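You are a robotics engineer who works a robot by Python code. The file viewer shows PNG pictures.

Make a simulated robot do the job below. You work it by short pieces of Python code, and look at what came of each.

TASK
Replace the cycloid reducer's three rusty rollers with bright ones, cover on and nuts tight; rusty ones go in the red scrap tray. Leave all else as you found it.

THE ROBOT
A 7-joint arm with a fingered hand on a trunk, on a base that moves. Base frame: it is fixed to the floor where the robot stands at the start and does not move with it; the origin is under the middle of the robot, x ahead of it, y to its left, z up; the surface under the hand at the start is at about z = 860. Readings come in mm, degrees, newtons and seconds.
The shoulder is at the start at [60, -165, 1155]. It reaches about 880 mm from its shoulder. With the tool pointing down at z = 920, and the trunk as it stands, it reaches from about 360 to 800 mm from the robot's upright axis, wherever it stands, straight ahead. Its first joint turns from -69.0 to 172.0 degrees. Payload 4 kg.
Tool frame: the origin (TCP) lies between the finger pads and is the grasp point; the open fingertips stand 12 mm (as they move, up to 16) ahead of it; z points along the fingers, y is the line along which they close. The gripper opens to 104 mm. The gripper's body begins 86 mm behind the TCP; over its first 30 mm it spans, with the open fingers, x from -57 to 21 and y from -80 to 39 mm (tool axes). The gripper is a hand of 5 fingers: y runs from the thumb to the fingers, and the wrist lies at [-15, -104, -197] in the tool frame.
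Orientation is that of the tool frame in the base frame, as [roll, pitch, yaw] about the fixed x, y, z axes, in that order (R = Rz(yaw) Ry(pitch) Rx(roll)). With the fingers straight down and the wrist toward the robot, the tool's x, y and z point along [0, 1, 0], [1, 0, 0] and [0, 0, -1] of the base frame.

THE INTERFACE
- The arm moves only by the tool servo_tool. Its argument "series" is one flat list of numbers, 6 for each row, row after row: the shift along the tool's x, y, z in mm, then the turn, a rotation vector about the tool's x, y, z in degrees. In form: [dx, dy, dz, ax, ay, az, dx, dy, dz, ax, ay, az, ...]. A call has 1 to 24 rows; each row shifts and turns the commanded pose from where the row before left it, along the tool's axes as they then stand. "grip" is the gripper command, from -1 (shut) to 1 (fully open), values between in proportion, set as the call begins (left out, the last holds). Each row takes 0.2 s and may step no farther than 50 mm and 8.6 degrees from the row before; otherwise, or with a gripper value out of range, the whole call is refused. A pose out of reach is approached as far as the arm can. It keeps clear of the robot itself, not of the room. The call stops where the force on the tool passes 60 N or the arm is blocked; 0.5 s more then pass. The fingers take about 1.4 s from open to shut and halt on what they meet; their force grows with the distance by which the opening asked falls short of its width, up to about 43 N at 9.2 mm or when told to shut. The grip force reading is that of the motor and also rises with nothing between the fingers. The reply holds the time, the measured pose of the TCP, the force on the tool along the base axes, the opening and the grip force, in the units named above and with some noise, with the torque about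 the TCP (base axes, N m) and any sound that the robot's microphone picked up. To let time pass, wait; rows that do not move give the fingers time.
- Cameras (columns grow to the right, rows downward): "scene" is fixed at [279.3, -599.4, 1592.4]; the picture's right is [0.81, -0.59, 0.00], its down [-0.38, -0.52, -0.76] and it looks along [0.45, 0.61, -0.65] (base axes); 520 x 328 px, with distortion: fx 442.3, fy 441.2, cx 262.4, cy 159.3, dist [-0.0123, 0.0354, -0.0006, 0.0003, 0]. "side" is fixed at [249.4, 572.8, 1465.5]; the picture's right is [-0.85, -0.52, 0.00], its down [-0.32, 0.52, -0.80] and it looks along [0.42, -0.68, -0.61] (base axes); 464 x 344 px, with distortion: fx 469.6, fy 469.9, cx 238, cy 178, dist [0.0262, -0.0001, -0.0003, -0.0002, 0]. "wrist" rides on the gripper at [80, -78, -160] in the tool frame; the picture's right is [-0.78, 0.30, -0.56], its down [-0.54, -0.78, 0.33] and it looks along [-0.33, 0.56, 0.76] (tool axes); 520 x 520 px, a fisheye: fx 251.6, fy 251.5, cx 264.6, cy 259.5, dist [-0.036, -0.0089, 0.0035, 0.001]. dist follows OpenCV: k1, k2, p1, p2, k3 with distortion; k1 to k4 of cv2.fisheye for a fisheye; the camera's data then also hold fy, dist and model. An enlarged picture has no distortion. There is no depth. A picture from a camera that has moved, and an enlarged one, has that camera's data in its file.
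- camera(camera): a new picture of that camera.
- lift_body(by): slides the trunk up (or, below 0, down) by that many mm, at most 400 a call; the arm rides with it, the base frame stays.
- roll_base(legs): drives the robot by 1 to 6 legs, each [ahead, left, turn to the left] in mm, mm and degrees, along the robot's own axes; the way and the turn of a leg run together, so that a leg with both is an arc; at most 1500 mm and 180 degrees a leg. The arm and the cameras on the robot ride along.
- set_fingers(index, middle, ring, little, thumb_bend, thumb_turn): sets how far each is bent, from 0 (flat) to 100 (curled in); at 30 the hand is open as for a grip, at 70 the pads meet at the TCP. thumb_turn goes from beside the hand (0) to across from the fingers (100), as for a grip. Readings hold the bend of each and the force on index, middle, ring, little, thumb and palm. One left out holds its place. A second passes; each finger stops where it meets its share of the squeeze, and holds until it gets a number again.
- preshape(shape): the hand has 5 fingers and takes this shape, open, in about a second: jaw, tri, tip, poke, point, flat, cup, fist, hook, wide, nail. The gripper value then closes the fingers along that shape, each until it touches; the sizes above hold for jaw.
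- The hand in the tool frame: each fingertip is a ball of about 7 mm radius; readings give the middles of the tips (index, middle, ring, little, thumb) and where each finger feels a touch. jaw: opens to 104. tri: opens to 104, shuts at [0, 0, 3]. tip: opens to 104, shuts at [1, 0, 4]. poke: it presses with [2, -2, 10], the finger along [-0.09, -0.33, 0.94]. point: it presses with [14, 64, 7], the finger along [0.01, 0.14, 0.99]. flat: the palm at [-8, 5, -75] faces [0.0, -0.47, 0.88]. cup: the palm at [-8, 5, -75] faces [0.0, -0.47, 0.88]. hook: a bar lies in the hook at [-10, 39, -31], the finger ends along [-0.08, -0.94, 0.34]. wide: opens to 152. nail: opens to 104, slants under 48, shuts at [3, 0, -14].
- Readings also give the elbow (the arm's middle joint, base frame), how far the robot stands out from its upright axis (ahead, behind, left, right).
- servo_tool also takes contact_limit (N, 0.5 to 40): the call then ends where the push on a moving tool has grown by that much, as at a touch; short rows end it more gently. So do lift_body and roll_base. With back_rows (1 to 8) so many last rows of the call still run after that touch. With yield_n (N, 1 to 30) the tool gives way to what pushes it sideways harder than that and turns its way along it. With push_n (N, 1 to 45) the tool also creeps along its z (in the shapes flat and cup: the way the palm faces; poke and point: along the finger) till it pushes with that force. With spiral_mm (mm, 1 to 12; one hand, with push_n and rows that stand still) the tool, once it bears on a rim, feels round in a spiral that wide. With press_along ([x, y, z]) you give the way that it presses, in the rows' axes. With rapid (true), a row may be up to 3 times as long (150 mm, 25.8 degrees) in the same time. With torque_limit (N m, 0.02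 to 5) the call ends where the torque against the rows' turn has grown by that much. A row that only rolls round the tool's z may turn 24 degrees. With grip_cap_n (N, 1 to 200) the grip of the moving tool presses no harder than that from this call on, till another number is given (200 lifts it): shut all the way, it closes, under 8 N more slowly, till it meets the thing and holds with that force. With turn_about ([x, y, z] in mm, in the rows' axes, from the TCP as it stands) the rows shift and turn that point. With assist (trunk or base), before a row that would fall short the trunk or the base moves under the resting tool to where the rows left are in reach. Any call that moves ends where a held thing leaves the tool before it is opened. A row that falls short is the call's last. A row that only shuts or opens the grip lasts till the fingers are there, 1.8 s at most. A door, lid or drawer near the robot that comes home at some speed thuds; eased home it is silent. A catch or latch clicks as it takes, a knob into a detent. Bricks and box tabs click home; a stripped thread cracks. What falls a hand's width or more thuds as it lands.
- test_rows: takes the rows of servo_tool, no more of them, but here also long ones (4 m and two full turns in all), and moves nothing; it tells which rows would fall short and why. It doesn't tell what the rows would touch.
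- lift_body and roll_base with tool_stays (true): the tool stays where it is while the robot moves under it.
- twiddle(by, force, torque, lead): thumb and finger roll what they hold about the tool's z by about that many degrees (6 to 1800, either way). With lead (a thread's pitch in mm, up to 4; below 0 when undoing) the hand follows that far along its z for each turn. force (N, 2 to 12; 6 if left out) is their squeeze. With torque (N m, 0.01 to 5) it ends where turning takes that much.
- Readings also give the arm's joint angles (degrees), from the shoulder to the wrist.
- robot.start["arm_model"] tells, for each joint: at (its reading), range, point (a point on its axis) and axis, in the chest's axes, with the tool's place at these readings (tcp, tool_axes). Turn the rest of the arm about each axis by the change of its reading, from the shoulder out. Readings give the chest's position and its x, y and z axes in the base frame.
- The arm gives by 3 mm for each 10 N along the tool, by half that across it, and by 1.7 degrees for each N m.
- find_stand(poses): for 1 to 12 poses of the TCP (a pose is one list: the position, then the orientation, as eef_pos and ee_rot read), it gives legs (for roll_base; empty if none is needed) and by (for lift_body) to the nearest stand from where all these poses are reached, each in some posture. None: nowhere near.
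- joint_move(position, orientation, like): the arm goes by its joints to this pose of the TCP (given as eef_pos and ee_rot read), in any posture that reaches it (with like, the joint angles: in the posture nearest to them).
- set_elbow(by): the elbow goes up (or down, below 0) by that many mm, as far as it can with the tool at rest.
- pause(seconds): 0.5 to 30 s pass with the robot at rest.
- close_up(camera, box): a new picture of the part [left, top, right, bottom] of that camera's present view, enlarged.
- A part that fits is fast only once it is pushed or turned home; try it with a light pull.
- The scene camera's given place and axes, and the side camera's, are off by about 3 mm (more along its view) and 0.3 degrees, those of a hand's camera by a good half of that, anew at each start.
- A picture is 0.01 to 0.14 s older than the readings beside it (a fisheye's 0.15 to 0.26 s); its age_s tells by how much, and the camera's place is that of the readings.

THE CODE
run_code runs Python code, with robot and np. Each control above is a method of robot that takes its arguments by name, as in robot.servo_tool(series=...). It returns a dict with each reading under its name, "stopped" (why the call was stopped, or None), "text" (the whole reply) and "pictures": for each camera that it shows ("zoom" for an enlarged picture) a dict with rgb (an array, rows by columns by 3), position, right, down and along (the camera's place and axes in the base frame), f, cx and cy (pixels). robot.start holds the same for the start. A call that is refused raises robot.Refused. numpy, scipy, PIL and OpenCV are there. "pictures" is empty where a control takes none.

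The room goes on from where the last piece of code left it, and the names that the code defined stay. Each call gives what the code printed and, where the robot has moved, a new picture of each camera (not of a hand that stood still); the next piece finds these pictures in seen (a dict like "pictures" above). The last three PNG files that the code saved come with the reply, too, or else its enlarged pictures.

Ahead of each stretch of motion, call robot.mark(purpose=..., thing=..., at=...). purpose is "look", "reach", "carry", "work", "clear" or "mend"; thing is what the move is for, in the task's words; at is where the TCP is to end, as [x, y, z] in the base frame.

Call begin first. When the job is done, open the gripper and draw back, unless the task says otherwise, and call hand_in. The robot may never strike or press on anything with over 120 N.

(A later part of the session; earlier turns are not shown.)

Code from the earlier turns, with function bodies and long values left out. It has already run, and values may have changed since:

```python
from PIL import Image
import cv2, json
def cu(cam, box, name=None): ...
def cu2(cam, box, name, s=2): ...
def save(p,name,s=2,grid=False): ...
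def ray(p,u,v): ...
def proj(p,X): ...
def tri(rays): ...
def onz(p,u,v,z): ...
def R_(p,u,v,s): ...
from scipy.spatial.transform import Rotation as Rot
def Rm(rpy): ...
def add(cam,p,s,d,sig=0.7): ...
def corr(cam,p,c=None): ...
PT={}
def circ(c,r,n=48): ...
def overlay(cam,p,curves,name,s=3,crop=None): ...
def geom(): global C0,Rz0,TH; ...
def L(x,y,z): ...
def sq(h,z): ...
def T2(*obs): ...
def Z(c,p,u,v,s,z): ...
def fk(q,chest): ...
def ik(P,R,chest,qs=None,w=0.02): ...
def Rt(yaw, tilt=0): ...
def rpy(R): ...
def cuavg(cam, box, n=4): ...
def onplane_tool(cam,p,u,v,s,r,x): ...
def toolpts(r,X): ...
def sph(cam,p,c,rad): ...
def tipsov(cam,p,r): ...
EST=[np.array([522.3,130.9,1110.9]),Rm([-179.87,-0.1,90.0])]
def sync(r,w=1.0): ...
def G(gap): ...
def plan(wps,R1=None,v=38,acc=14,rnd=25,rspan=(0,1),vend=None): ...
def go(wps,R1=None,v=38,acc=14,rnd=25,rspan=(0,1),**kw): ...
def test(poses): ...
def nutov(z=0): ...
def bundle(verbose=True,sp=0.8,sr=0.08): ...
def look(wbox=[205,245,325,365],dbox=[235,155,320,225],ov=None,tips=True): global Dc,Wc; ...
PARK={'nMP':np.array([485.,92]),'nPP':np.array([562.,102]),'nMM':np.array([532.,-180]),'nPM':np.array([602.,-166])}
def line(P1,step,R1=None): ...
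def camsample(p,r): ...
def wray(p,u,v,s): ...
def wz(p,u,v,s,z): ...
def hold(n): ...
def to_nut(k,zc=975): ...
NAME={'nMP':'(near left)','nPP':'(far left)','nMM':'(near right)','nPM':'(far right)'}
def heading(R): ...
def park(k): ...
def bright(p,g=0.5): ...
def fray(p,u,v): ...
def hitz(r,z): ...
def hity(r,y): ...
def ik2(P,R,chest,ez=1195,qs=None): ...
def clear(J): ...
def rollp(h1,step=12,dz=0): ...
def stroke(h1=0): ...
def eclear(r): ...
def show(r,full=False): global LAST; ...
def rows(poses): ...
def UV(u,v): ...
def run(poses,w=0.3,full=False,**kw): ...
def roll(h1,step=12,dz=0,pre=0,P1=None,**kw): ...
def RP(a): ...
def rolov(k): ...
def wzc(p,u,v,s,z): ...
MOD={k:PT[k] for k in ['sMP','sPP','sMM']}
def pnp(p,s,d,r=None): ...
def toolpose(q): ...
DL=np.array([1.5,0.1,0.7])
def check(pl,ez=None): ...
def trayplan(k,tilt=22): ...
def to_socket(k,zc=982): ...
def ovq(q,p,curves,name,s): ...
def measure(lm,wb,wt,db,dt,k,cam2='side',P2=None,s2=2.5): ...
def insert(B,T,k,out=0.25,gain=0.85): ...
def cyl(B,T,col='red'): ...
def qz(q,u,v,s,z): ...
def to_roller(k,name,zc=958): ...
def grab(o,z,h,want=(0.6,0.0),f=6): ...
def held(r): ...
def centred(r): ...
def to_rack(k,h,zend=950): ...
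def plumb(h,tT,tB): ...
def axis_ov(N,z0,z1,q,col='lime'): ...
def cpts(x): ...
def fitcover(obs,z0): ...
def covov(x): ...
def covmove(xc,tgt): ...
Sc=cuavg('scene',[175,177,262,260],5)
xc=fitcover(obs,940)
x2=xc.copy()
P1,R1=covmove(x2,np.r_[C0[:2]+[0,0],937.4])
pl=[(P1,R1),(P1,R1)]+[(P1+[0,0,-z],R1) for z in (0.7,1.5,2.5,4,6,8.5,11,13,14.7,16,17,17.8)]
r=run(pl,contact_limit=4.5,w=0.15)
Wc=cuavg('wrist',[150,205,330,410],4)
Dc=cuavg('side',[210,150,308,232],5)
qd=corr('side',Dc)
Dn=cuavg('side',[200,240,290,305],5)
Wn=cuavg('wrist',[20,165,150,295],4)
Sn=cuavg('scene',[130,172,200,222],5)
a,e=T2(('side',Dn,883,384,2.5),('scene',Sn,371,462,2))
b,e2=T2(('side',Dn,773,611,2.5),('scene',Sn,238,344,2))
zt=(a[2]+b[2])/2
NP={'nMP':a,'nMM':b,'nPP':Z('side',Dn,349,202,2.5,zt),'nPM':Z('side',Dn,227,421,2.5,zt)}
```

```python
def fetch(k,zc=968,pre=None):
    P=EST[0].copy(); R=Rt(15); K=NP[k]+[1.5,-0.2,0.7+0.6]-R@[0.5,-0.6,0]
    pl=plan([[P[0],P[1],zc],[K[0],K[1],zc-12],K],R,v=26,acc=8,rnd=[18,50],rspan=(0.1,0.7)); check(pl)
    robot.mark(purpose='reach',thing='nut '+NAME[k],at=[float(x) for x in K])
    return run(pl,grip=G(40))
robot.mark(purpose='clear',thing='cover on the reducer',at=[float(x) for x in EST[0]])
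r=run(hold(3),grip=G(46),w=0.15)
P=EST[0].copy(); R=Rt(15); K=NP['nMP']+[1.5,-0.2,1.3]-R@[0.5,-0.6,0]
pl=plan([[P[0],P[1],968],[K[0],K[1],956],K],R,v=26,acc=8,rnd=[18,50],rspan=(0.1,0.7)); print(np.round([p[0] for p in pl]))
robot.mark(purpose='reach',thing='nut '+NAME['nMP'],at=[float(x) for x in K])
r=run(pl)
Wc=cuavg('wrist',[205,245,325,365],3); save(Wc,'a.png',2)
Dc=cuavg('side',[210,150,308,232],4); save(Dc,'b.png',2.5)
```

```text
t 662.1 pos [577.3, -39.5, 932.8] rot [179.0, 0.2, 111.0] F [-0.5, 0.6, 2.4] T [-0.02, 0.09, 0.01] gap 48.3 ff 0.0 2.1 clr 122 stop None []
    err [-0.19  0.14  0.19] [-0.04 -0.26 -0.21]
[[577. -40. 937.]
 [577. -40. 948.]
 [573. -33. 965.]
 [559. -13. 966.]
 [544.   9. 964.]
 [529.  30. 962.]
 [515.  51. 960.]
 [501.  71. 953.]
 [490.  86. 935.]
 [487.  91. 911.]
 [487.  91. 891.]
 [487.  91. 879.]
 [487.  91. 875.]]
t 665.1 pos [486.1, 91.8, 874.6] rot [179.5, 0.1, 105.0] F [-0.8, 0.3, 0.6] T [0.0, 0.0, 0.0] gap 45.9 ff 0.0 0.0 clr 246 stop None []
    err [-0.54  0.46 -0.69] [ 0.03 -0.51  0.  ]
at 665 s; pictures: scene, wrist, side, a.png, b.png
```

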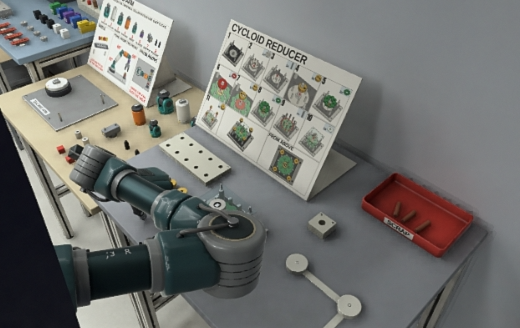

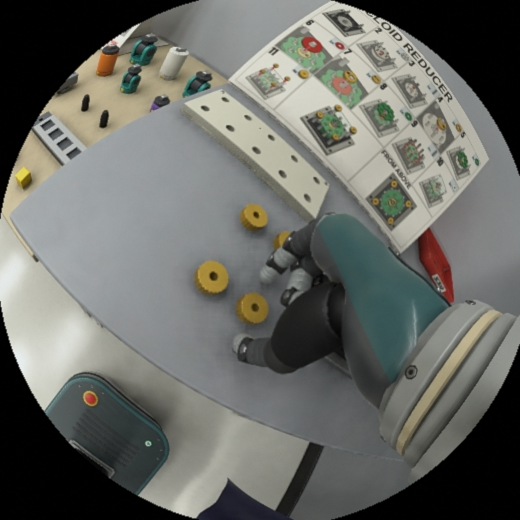

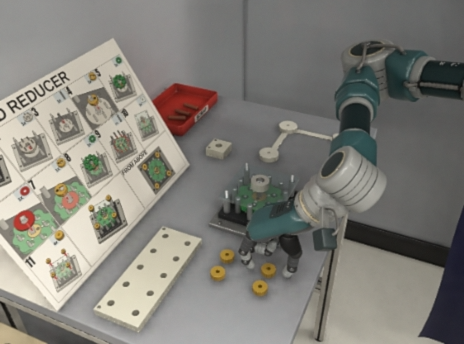

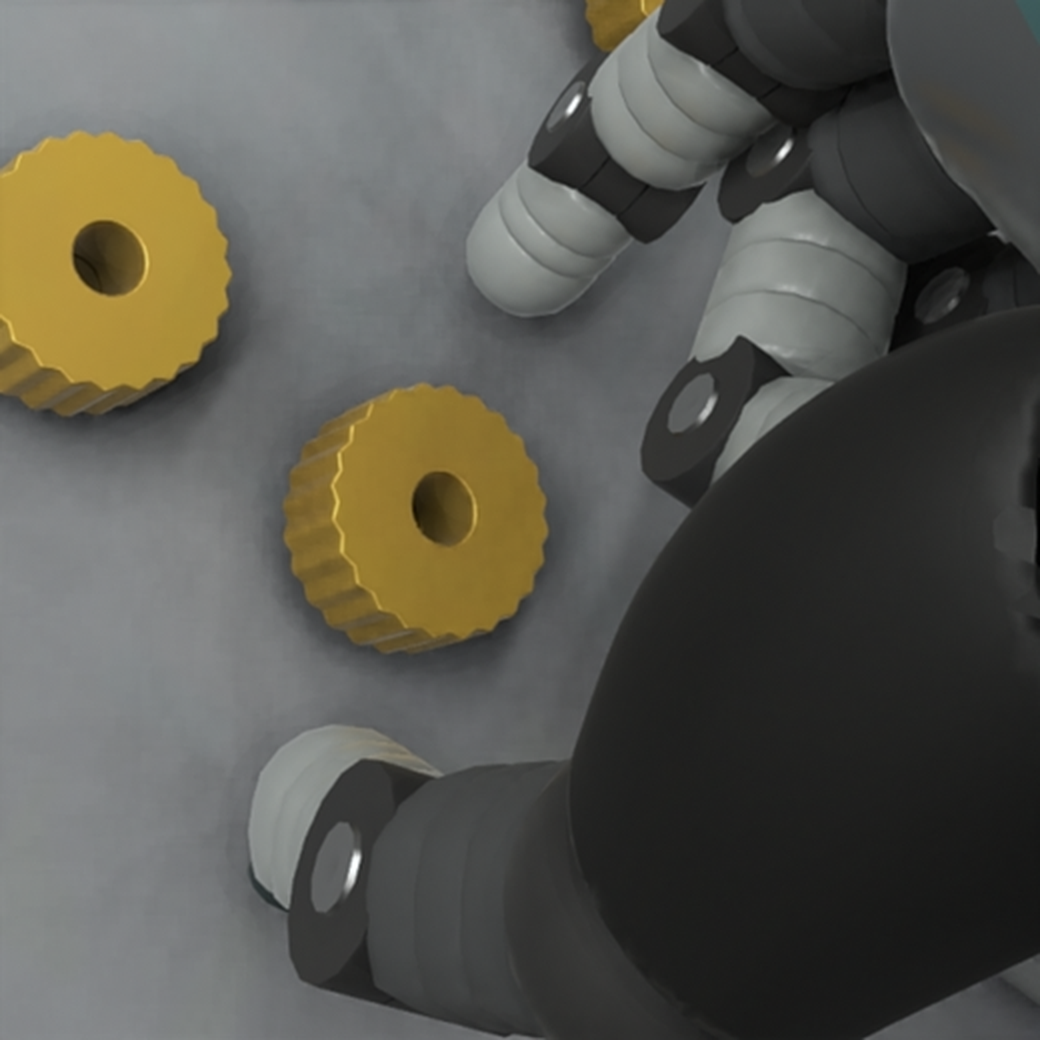

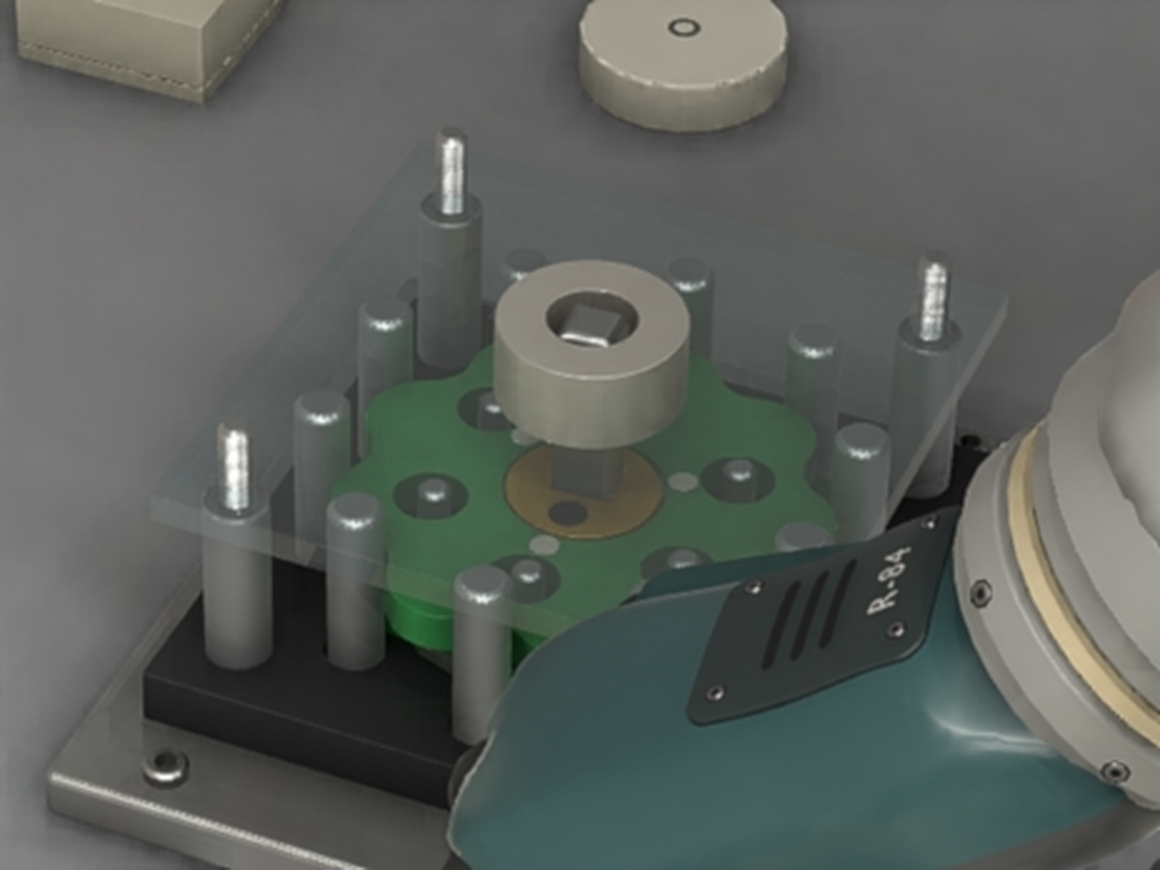

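```python
H0={'nMP':45,'nPP':35,'nMM':5,'nPM':20}
SB={'nMP':[235,155,320,225],'nPP':[195,150,280,220],'nMM':[250,145,335,215],'nPM':[205,130,290,200]}
def take(k,uv):
    o=wzc(Wc,*uv,2,0.6); print('nut in tool',o)
    T=EST[0]+EST[1]@[o[0]-0.5,o[1]+0.4,0]
    if np.linalg.norm(T-EST[0])>0.7: r=run([(T,Rt(15))],w=0.15)
    r=run(hold(1),grip=-1,grip_cap_n=8,w=0.15); print(r['fingertips'][0],r['fingertips'][4],r.get('touch'))
    if not held(r): return r
    P=EST[0].copy(); R=Rt(H0[k]); N=MOD['t'+k[1:]]+DL-R@[0.6,-0.4,0]; N[2]=950.8
    pl=plan([[P[0],P[1],968],[N[0],N[1],968],N],R,v=26,acc=7,rnd=[40,14],rspan=(0.15,0.85)); check(pl)
    robot.mark(purpose='carry',thing='nut '+NAME[k]+' onto its stud',at=[float(N[0]),float(N[1]),940.5])
    r=run(pl); print(r['fingertips'][0],r['fingertips'][4],r.get('touch')); return r
def nlook(k,wbox=[165,205,345,385]):
    global Wc,Dc,Sc
    Wc=cuavg('wrist',wbox,4); save(Wc,'a.png',2.5)
    Dc=cuavg('side',SB[k],4); save(Dc,'b.png',2.5)
    Sc=cuavg('scene',[175,177,262,260],4); save(Sc,'c.png',2.5)
r=take('nMP',(445,509)); nlook('nMP')
```

```text
nut in tool [ 1.63 -1.63  0.6 ]
t 665.6 pos [485.2, 91.2, 874.2] rot [179.5, 0.1, 105.1] F [-0.8, 0.2, 0.9] T [0.02, 0.01, 0.02] gap 45.9 ff 0.1 0.0 clr 247 stop None []
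    err [ 0.2  -1.05 -0.88] [ 0.03 -0.51  0.1 ]
t 667.5 pos [484.3, 91.9, 875.4] rot [179.6, 0.1, 105.1] F [-0.2, 0.5, -0.6] T [0.0, -0.01, 0.01] gap 14.7 ff 8.7 8.7 clr 247 stop None []
    err [-0.73 -0.19  0.45] [ 0.   -0.34  0.09]
[1.6, 12.2, 3.7] [0.0, -18.9, 3.8] [[1.4, 8.1, 3.9], None, None, None, [-0.8, -14.0, 3.0]]
11 rows; clearance [245, 245, 228, 175, 133, 128, 128] max err 0.0 [  72.   45.  -73.  129. -119.   71. -142.]
t 670.2 pos [526.0, -0.3, 951.3] rot [179.9, 0.2, 134.6] F [0.1, -0.2, -0.7] T [-0.01, 0.0, 0.0] gap 14.2 ff 8.4 8.3 clr 127 stop None []
    err [ 0.99 -1.71  0.5 ] [-0.07 -0.21 -0.4 ]
[1.6, 12.2, 3.7] [0.0, -18.9, 3.8] [[1.3, 8.5, 4.3], None, None, None, [0.2, -13.7, 2.7]]
at 670 s; pictures: scene, wrist, side, a.png, b.png, c.png
```

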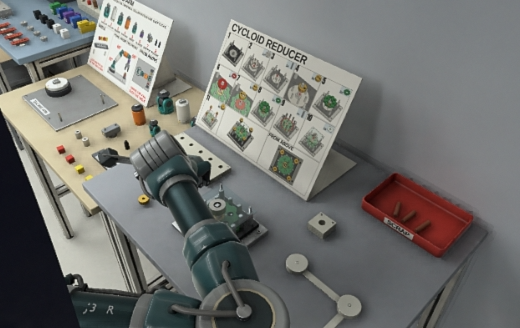

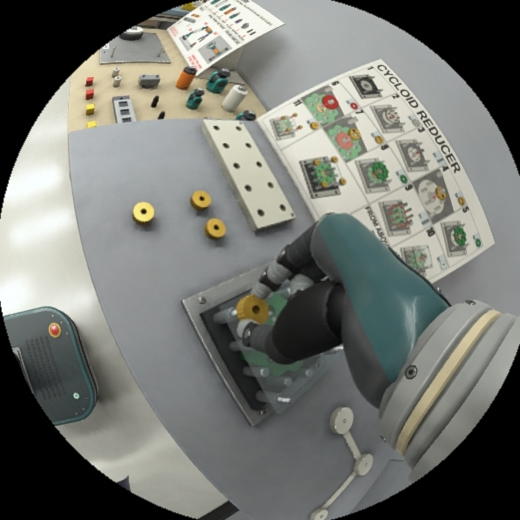

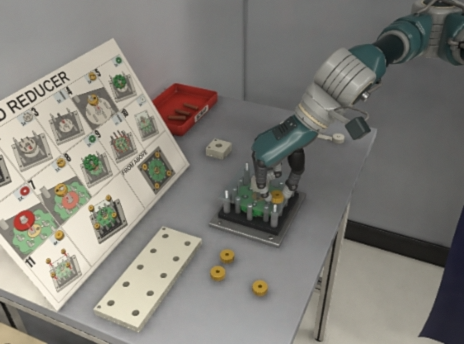

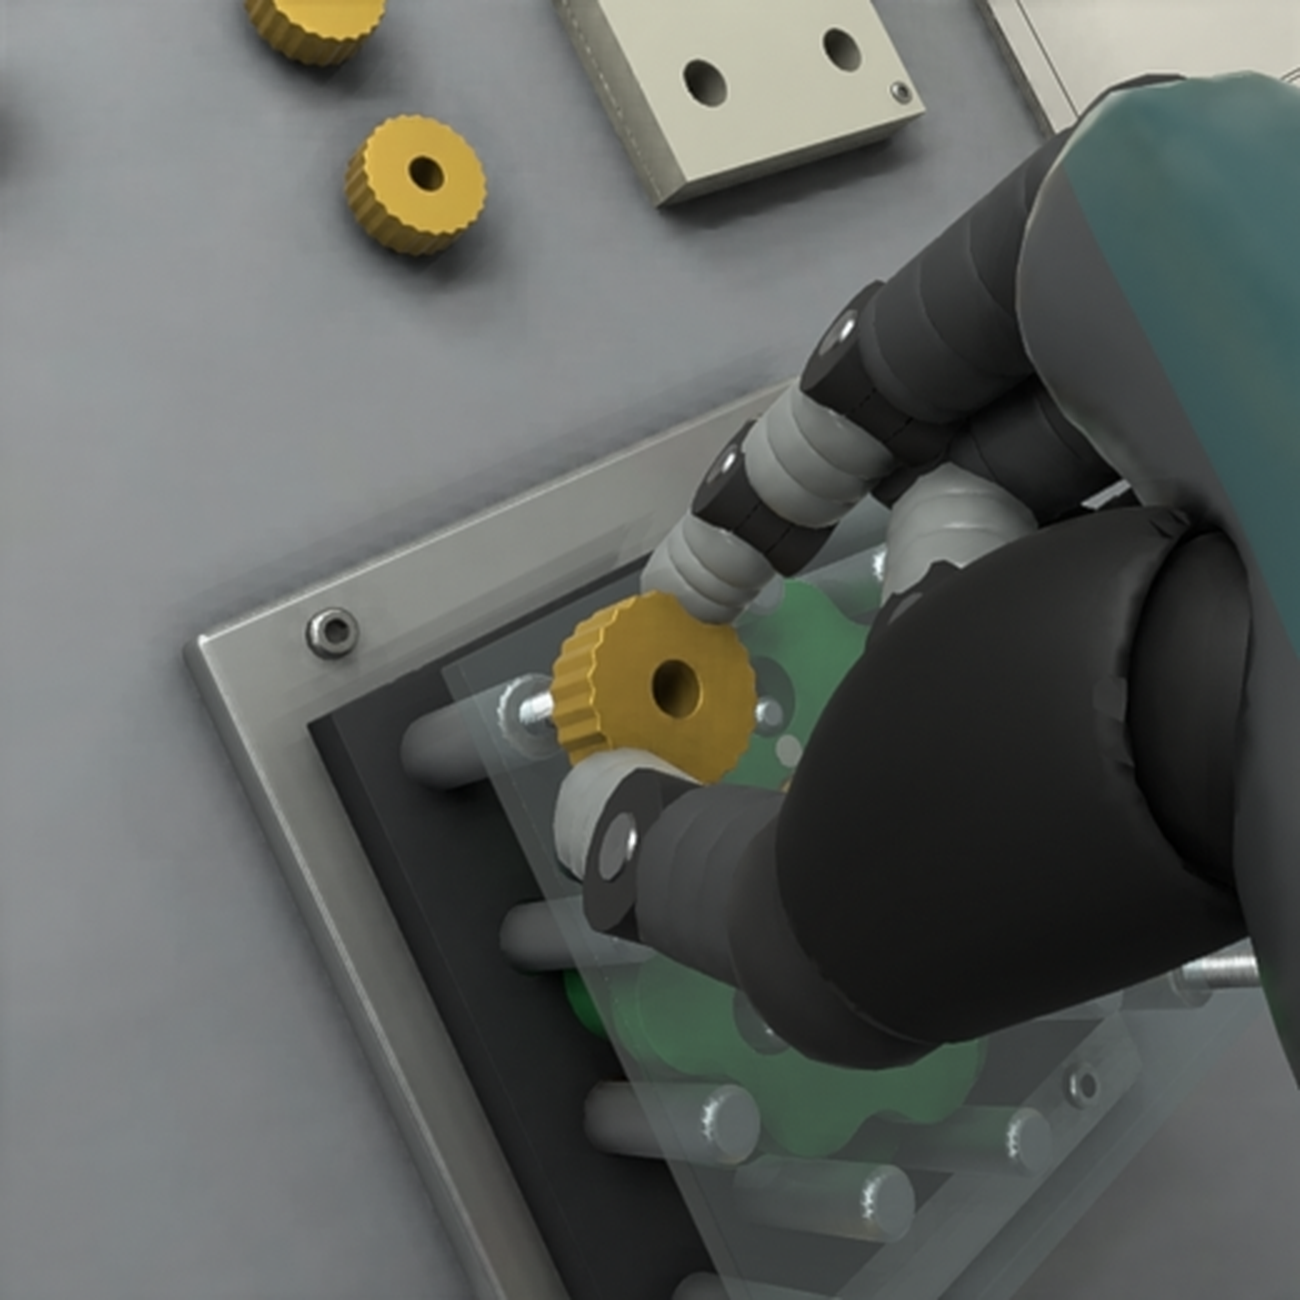

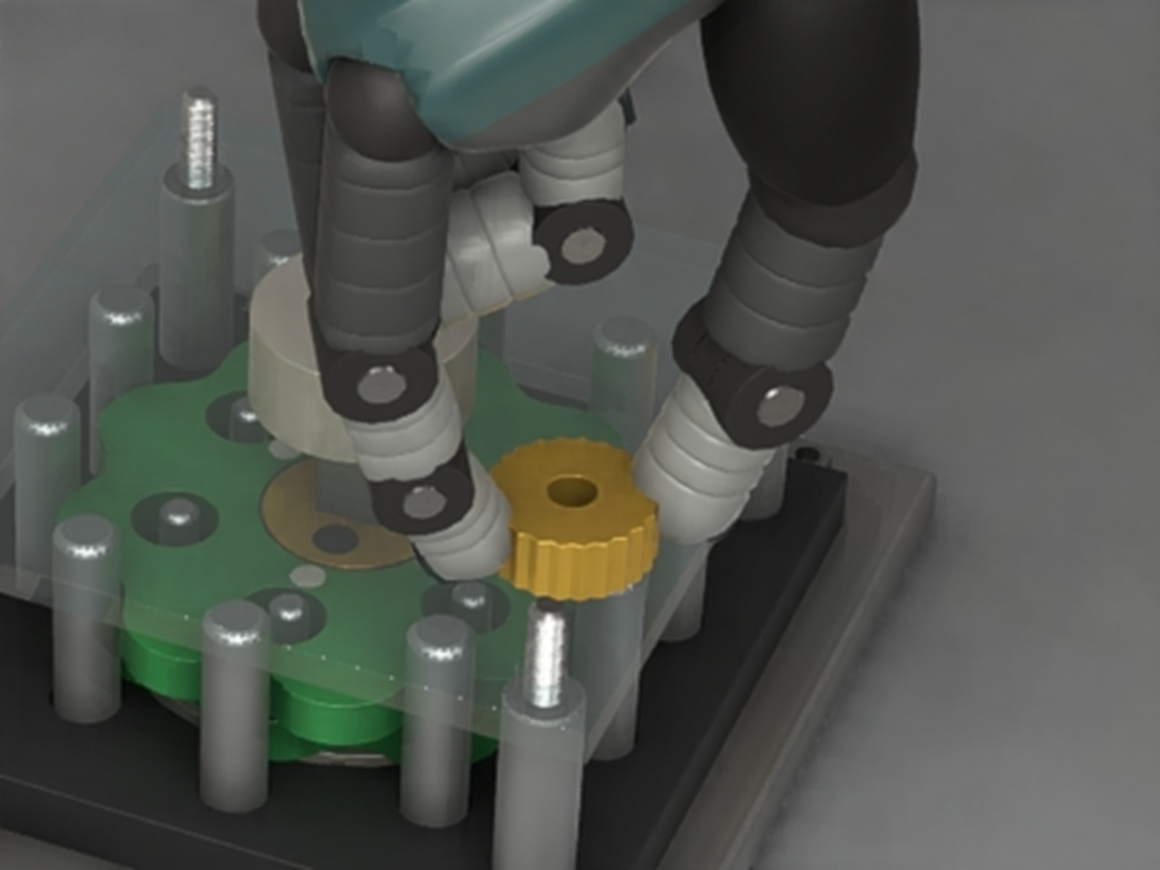

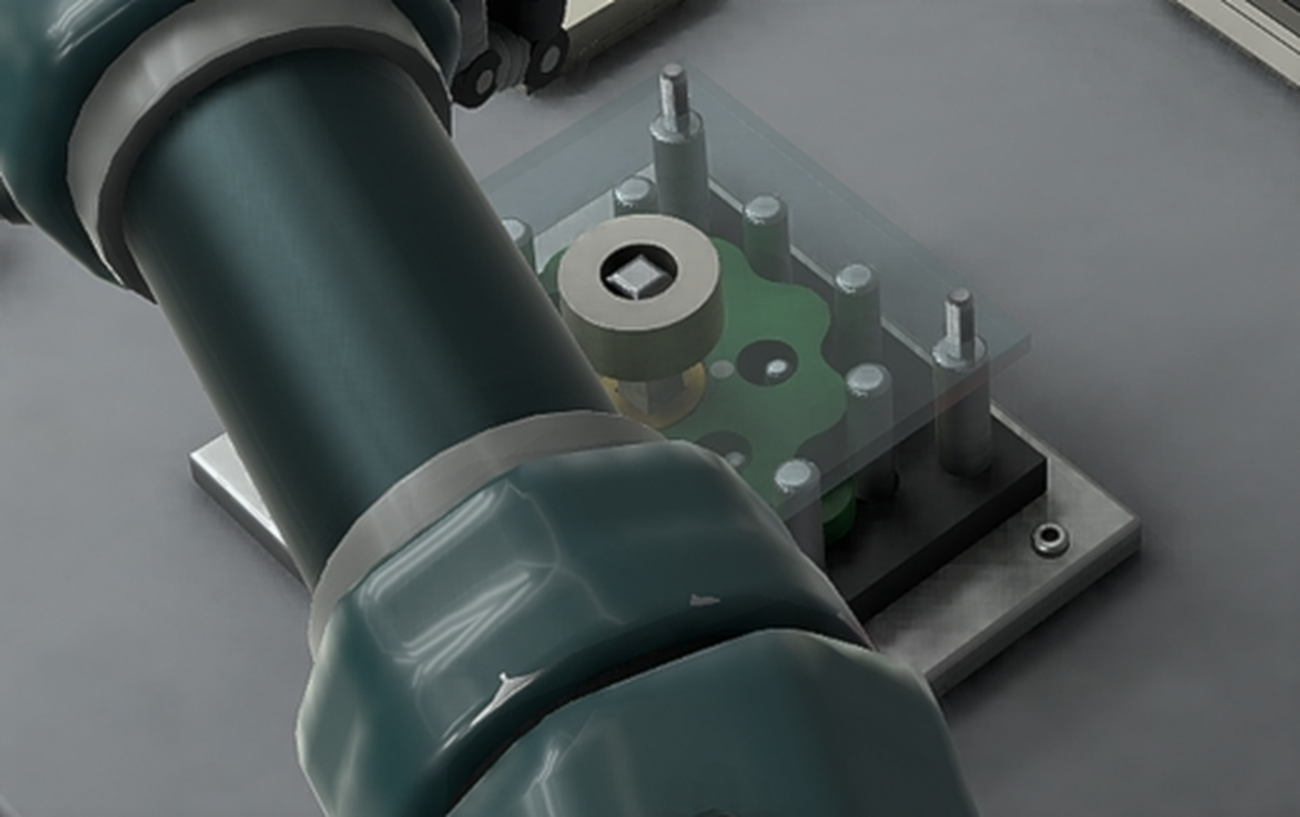

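```python
for k in ['hN0','hF0','hN1','hF1','hN2']: MOD[k]=PT[k]
for k in NP: MOD['p'+k[1:]]=NP[k]
def nutcv(Tn,a=np.array([0,0,1.]),col='red'):
    u=np.cross(a,[0,1,0]);u/=np.linalg.norm(u);v=np.cross(a,u);t=np.linspace(0,2*np.pi,49)[:,None]
    c=lambda P,r:(P+r*(u*np.cos(t)+v*np.sin(t)),col)
    return [c(Tn,12),c(Tn,3.3),c(Tn-10*a,12)]
def studcv(k):
    S=MOD['t'+k[1:]]; return [(circ(S,2.2),'lime'),(circ(np.r_[S[:2],915],6),'lime'),(circ(np.r_[S[:2],915],3),'lime')]
def nmeas(k,lm,wuv,duv,suv=None):
    q=pnp(Wc,2.5,lm); qd=corr('side',Dc); qs=corr('scene',Sc); rays=[R_(q,*wuv,2.5),R_(qd,*duv,2.5)]+([R_(qs,*suv,2.5)] if suv else [])
    Tn,e=tri(rays); Pm,Rq=toolpose(q); S=MOD['t'+k[1:]]
    print('nut top',Tn,np.round(e,2),'off',Tn[:2]-S[:2],'in tool',Rq.T@(Tn-Pm),'tool',Pm,'EST',EST[0])
    cv=nutcv(Tn)+studcv(k); ovq(q,Wc,cv,'a.png',2.5); ovq(qd,Dc,cv,'b.png',2.5)
    return Tn,Rq.T@(Tn-Pm)
Tn,tn=nmeas('nMP',{'sMP':(334,631),'r-162':(736,1123),'r-126':(893,1202),'r-90':(1031,1140),'hN0':(705,82),'hF0':(842,49),'pPP':(426,173)},(678,688),(572,491))
Image.open('a.png').crop((380,540,860,900)).resize((1200,900),Image.LANCZOS).save('a.png')
Image.open('b.png').crop((380,400,780,780)).resize((1000,950),Image.LANCZOS).save('b.png')
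```

```text
pnp [-0.99 -0.91  1.96  0.02  0.03  0.03] res [ 1.2 -0.2 -0.8 -0.6 -0.5  0.2  0.8  0.5 -0.1 -0.2 -0.2 -0.2 -0.1  0.4]
nut top [521.73  -0.89 951.49] [0.12 0.12] off [-1.07 -2.34] in tool [ 0.94 -3.22 -0.43] tool [524.68   0.7  951.07] EST [525.31   0.9  950.95]
at 670 s; pictures: a.png, b.png
```

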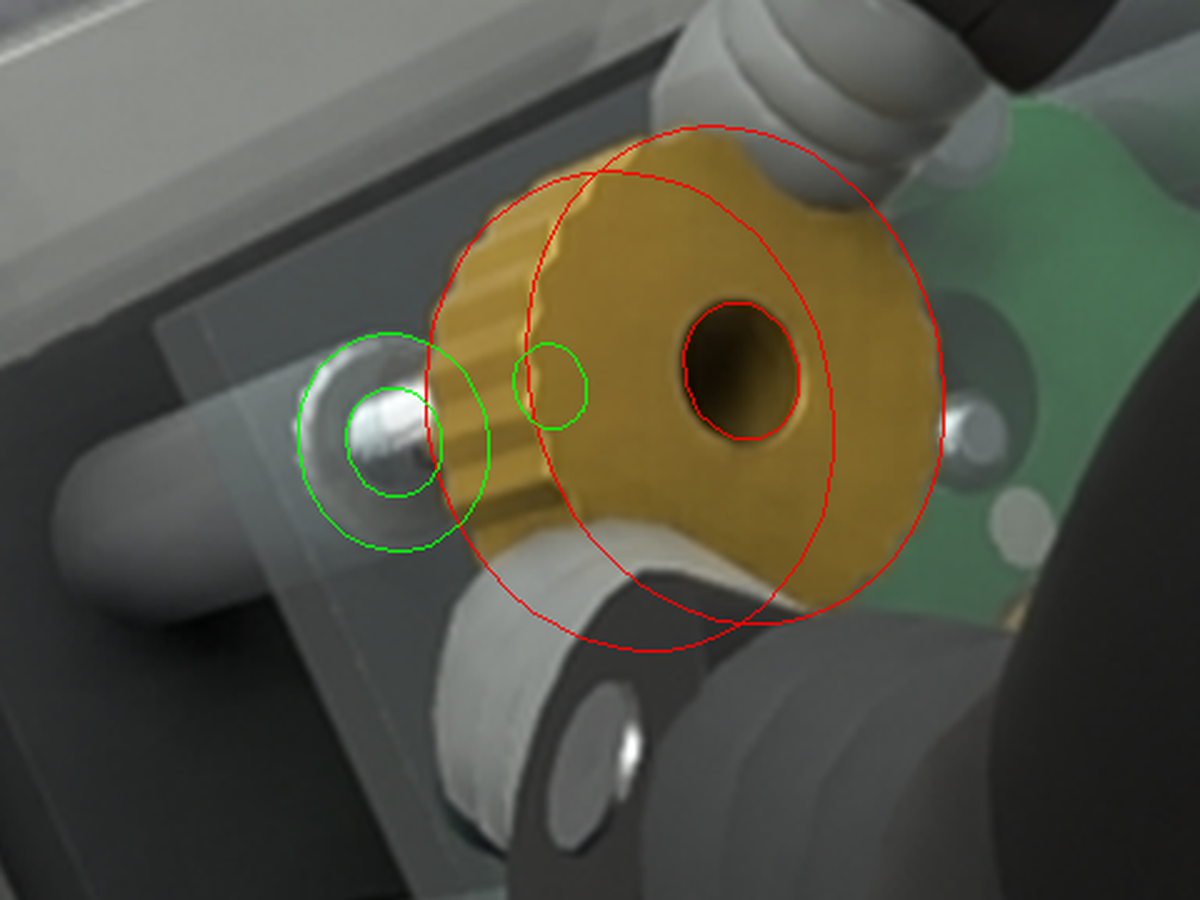

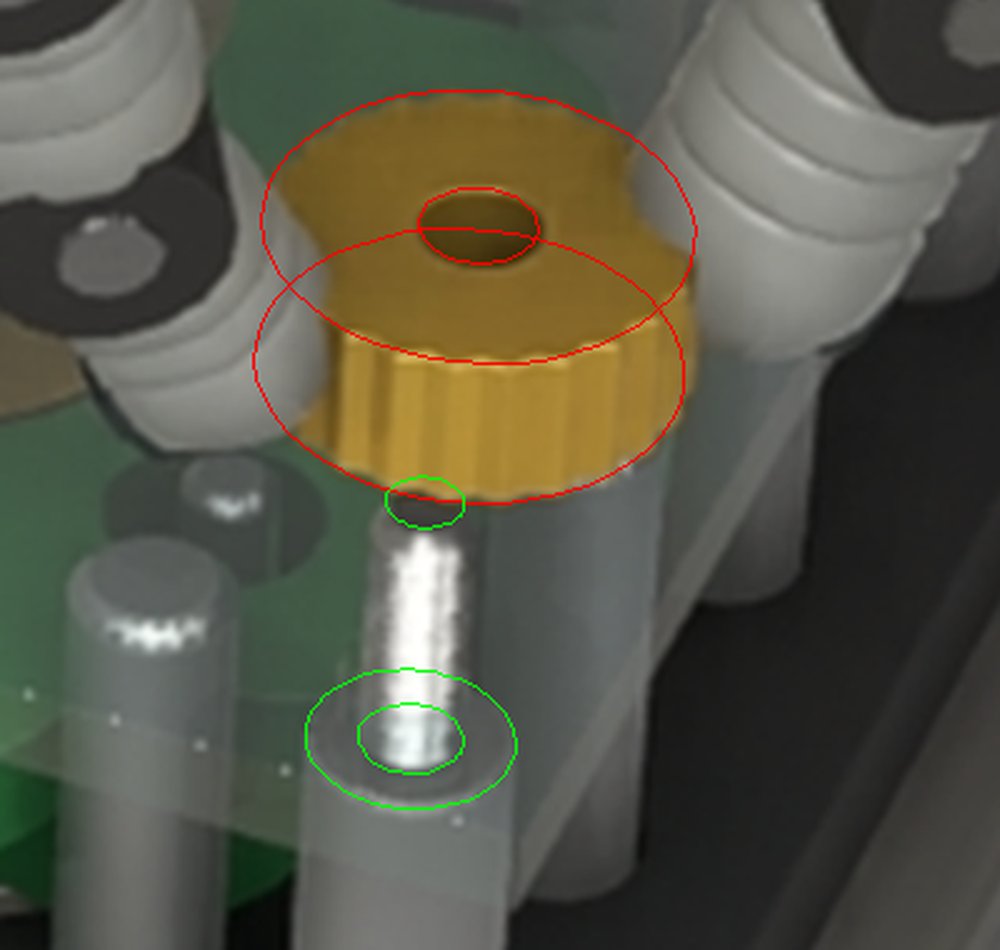

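```python
def flutes(qq,p,Tn,show=None):
    """slant of the knurl's flutes against the true vertical, from the picture's gradients; returns plane normal that holds the axis"""
    g=cv2.GaussianBlur(p['rgb'].astype(np.float32)[...,:2].mean(2),(0,0),0.8); gx=cv2.Sobel(g,cv2.CV_32F,1,0); gy=cv2.Sobel(g,cv2.CV_32F,0,1)
    v=qq['position']-Tn; az=np.arctan2(v[1],v[0])
    th=az+np.radians(np.linspace(-28,28,57)); zz=np.linspace(-7.6,-2.6,26)
    TH_,ZZ=np.meshgrid(th,zz)
    best=[]
    u=np.array([-np.sin(az),np.cos(az),0])
    for t in np.arange(-9,9.1,0.5):
        X=Tn+np.stack([11.7*np.cos(TH_),11.7*np.sin(TH_),ZZ],-1)+(ZZ*np.tan(np.radians(t)))[...,None]*u
        uv=proj(qq,X.reshape(-1,3)).astype(np.float32).reshape(*TH_.shape,2)
        I=cv2.remap(g,uv[...,0],uv[...,1],cv2.INTER_CUBIC); I=I-I.mean(1,keepdims=True)
        best.append((np.mean((I-I.mean(0))**2)/np.mean(I**2),t))
    b=min(best); return u,b[1],b[0]
def nutaxis(Tn,q,wb=[232,285,280,333]):
    Wz=cuavg('wrist',wb,4); qz_=dict(Wz)
    # carry the fitted correction over to the zoomed picture
    B0=np.array([Wc['right'],Wc['down'],Wc['along']]).T; B1=np.array([q['right'],q['down'],q['along']]).T; U,_,Vt=np.linalg.svd(B1@B0.T); dR=U@Vt
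    for a in ['right','down','along']: qz_[a]=dR@np.array(Wz[a])
    qz_['position']=q['position']
    c=proj(corr('side',robot.camera(camera='side')['pictures']['side']),Tn[None])[0]
    Dz=cuavg('side',[int(c[0]-20),int(c[1]-13),int(c[0]+20),int(c[1]+17)],6); qd=corr('side',Dz)
    u1,t1,e1=flutes(qz_,Wz,Tn); u2,t2,e2=flutes(qd,Dz,Tn); print('wrist',u1,t1,e1,'side',u2,t2,e2)
    a=np.linalg.solve(np.array([u1[:2],u2[:2]]),np.tan(np.radians([t1,t2]))); a=np.r_[a,1]; a/=np.linalg.norm(a)
    print('lean deg',np.degrees(a[:2]))
    ovq(qz_,Wz,nutcv(Tn,a),'a.png',2); ovq(qd,Dz,nutcv(Tn,a),'b.png',2.2)
    return a
import cv2
q=pnp(Wc,2.5,{'sMP':(334,631),'r-162':(736,1123),'r-126':(893,1202),'r-90':(1031,1140),'hN0':(705,82),'hF0':(842,49),'pPP':(426,173)})
an=nutaxis(Tn,q)
```

```text
pnp [-0.99 -0.91  1.96  0.02  0.03  0.03] res [ 1.2 -0.2 -0.8 -0.6 -0.5  0.2  0.8  0.5 -0.1 -0.2 -0.2 -0.2 -0.1  0.4]
wrist [-0.04 -1.    0.  ] 0.0 0.007474236 side [-0.9  -0.43  0.  ] 0.0 0.012651601
lean deg [-0. -0.]
at 670 s; pictures: a.png, b.png
```

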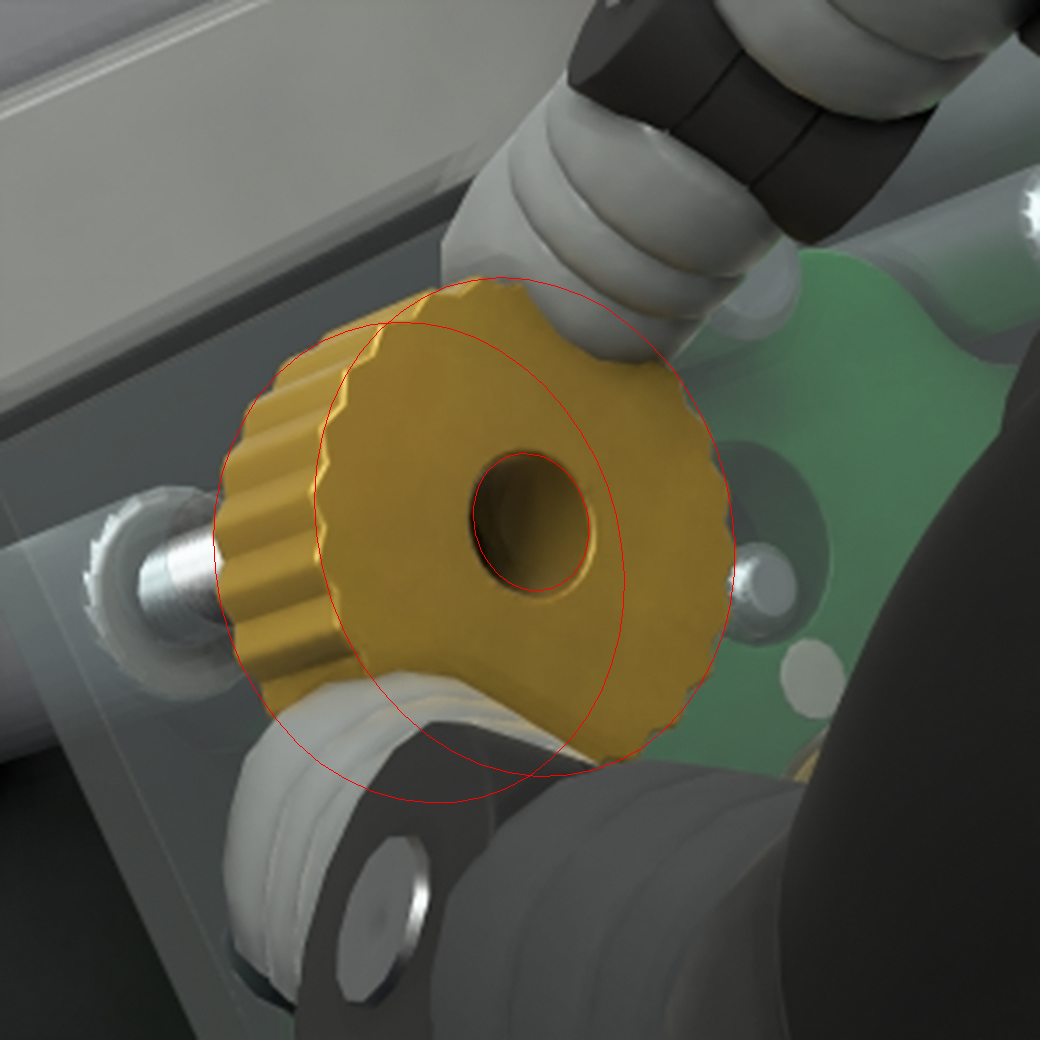

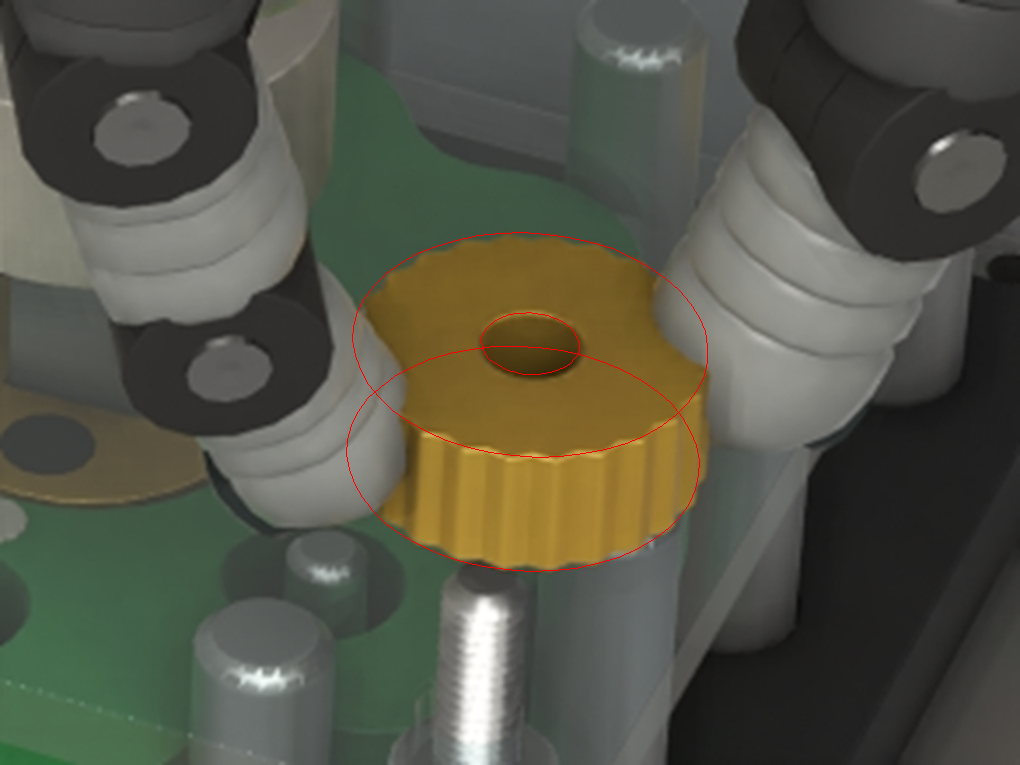

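```python
def flutes(qq,p,Tn,dbg=False):
    g=cv2.GaussianBlur(p['rgb'].astype(np.float32)[...,:2].mean(2),(0,0),0.7)
    v=qq['position']-Tn; az=np.arctan2(v[1],v[0])
    th=az+np.radians(np.linspace(-24,24,97)); zz=np.linspace(-8.2,-1.8,33)
    TH_,ZZ=np.meshgrid(th,zz); u=np.array([-np.sin(az),np.cos(az),0]); best=[]
    for t in np.arange(-9,9.1,0.25):
        X=Tn+np.stack([11.7*np.cos(TH_),11.7*np.sin(TH_),ZZ],-1)+((ZZ+5)*np.tan(np.radians(t)))[...,None]*u
        uv=proj(qq,X.reshape(-1,3)).reshape(*TH_.shape,2)
        I=scipy.ndimage.map_coordinates(g,[uv[...,1],uv[...,0]],order=3); I=I-I.mean(1,keepdims=True)
        best.append((np.mean((I-I.mean(0))**2),t))
    if dbg: print([(t,round(float(c),2)) for c,t in best[::4]])
    b=min(best); return u,b[1],b[0]
import scipy.ndimage
Dz=cuavg('side',[258,185,298,215],6); qd=corr('side',Dz); print(flutes(qd,Dz,Tn,True))
an=nutaxis(Tn,q)
```

```text
[(np.float64(-9.0), 14.79), (np.float64(-8.0), 12.59), (np.float64(-7.0), 10.42), (np.float64(-6.0), 8.32), (np.float64(-5.0), 6.36), (np.float64(-4.0), 4.6), (np.float64(-3.0), 3.12), (np.float64(-2.0), 2.01), (np.float64(-1.0), 1.31), (np.float64(0.0), 1.06), (np.float64(1.0), 1.27), (np.float64(2.0), 1.89), (np.float64(3.0), 2.89), (np.float64(4.0), 4.18), (np.float64(5.0), 5.7), (np.float64(6.0), 7.38), (np.float64(7.0), 9.17), (np.float64(8.0), 11.03), (np.float64(9.0), 12.92)]
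(array([-0.9 , -0.43,  0.  ]), np.float64(0.0), np.float32(1.0647618))
wrist [-0.04 -1.    0.  ] 0.0 5.6609273 side [-0.9  -0.43  0.  ] 0.25 0.7246899
lean deg [-0.28  0.01]
at 670 s; pictures: a.png, b.png
```

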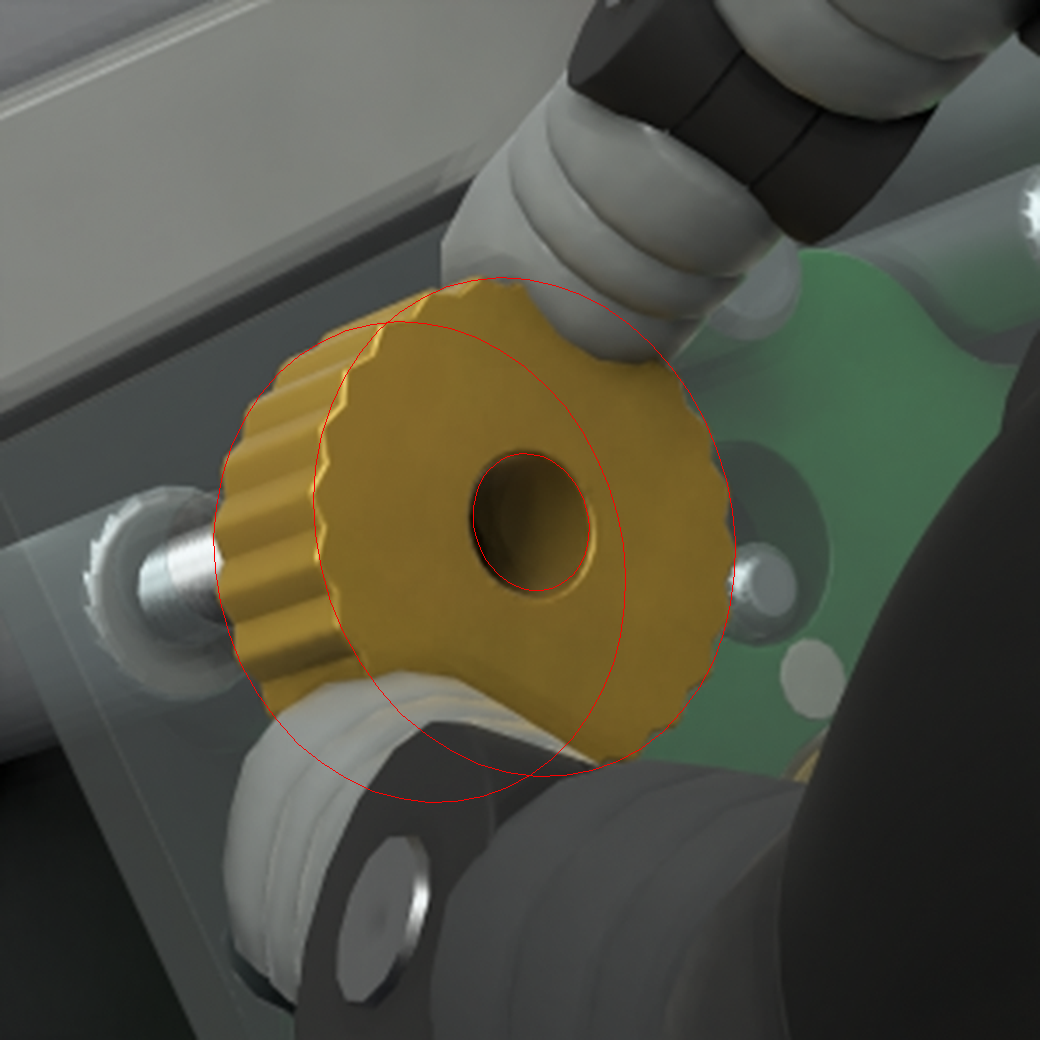

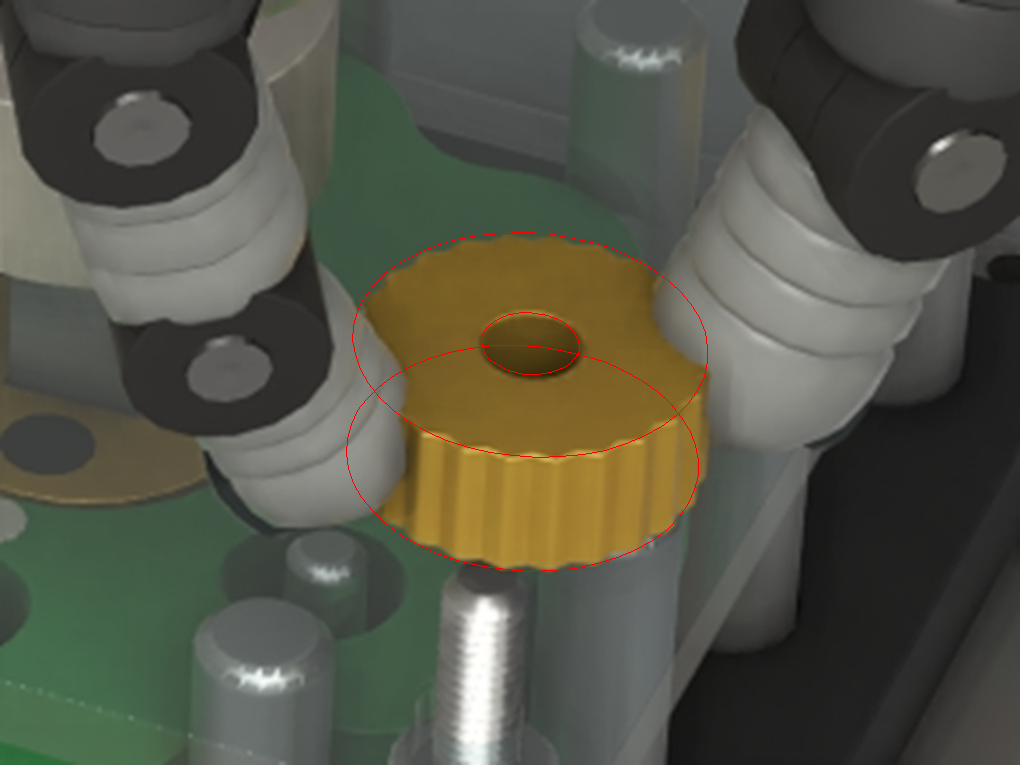

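```python
def puton(k,Tn,a=None,lim=2.2):
    S=MOD['t'+k[1:]]; R1=EST[1].copy()
    if a is not None: R1=Rot.from_rotvec(np.cross(a,[0,0,1])).as_matrix()@R1
    P1=EST[0]+np.r_[S[:2]-Tn[:2],948.6-Tn[2]]
    pl=line(P1,1.5,R1)+[(P1+[0,0,-z],R1) for z in (0.5,1.3,2.2,3.2,4.4,5.8,7.2,8.3,9.2,10,10.7)]
    r=run(pl,contact_limit=lim,w=0.15)
    if r['stopped']: EST[0][:2]=P1[:2]+0.2*(EST[0][:2]-P1[:2]); EST[1]=R1
    print('nut top should be',EST[0][2]-(P1[2]-948.6), r['fingertips'][0],r['fingertips'][4]); return r
def nz(k,zs=(934.9,939.2),box=None):
    global Dc
    S=MOD['t'+k[1:]]; c=proj(corr('side',robot.camera(camera='side')['pictures']['side']),(S+[0,0,2])[None])[0]
    Dc=cuavg('side',[int(c[0]-28),int(c[1]-21),int(c[0]+28),int(c[1]+21)],5); qd=corr('side',Dc)
    ovq(qd,Dc,[(circ(np.r_[S[:2],z],3.3),col) for z,col in zip(zs,['lime','red'])]+[(circ(np.r_[S[:2],zs[0]-10],12),'lime')],'b.png',2.2)
r=puton('nMP',Tn); nz('nMP')
Wc=cuavg('wrist',[205,245,325,365],3); save(Wc,'a.png',2)
```

```text
t 673.7 pos [526.4, 2.0, 939.8] rot [179.9, 0.2, 134.6] F [0.3, -3.3, 0.3] T [-0.03, 0.01, 0.02] gap 16.8 ff 7.1 8.8 clr 129 stop stopped in row 14: the force on the tool changed by as much as was asked; the commanded pose now lies on the row's line, as far along as the tool got []
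    err [ 0.02 -1.24  2.44] [-0.05 -0.15 -0.28]
nut top should be 940.33620977104 [1.6, 12.2, 3.7] [0.9, -19.0, 3.3]
at 674 s; pictures: scene, wrist, side, b.png, a.png
```

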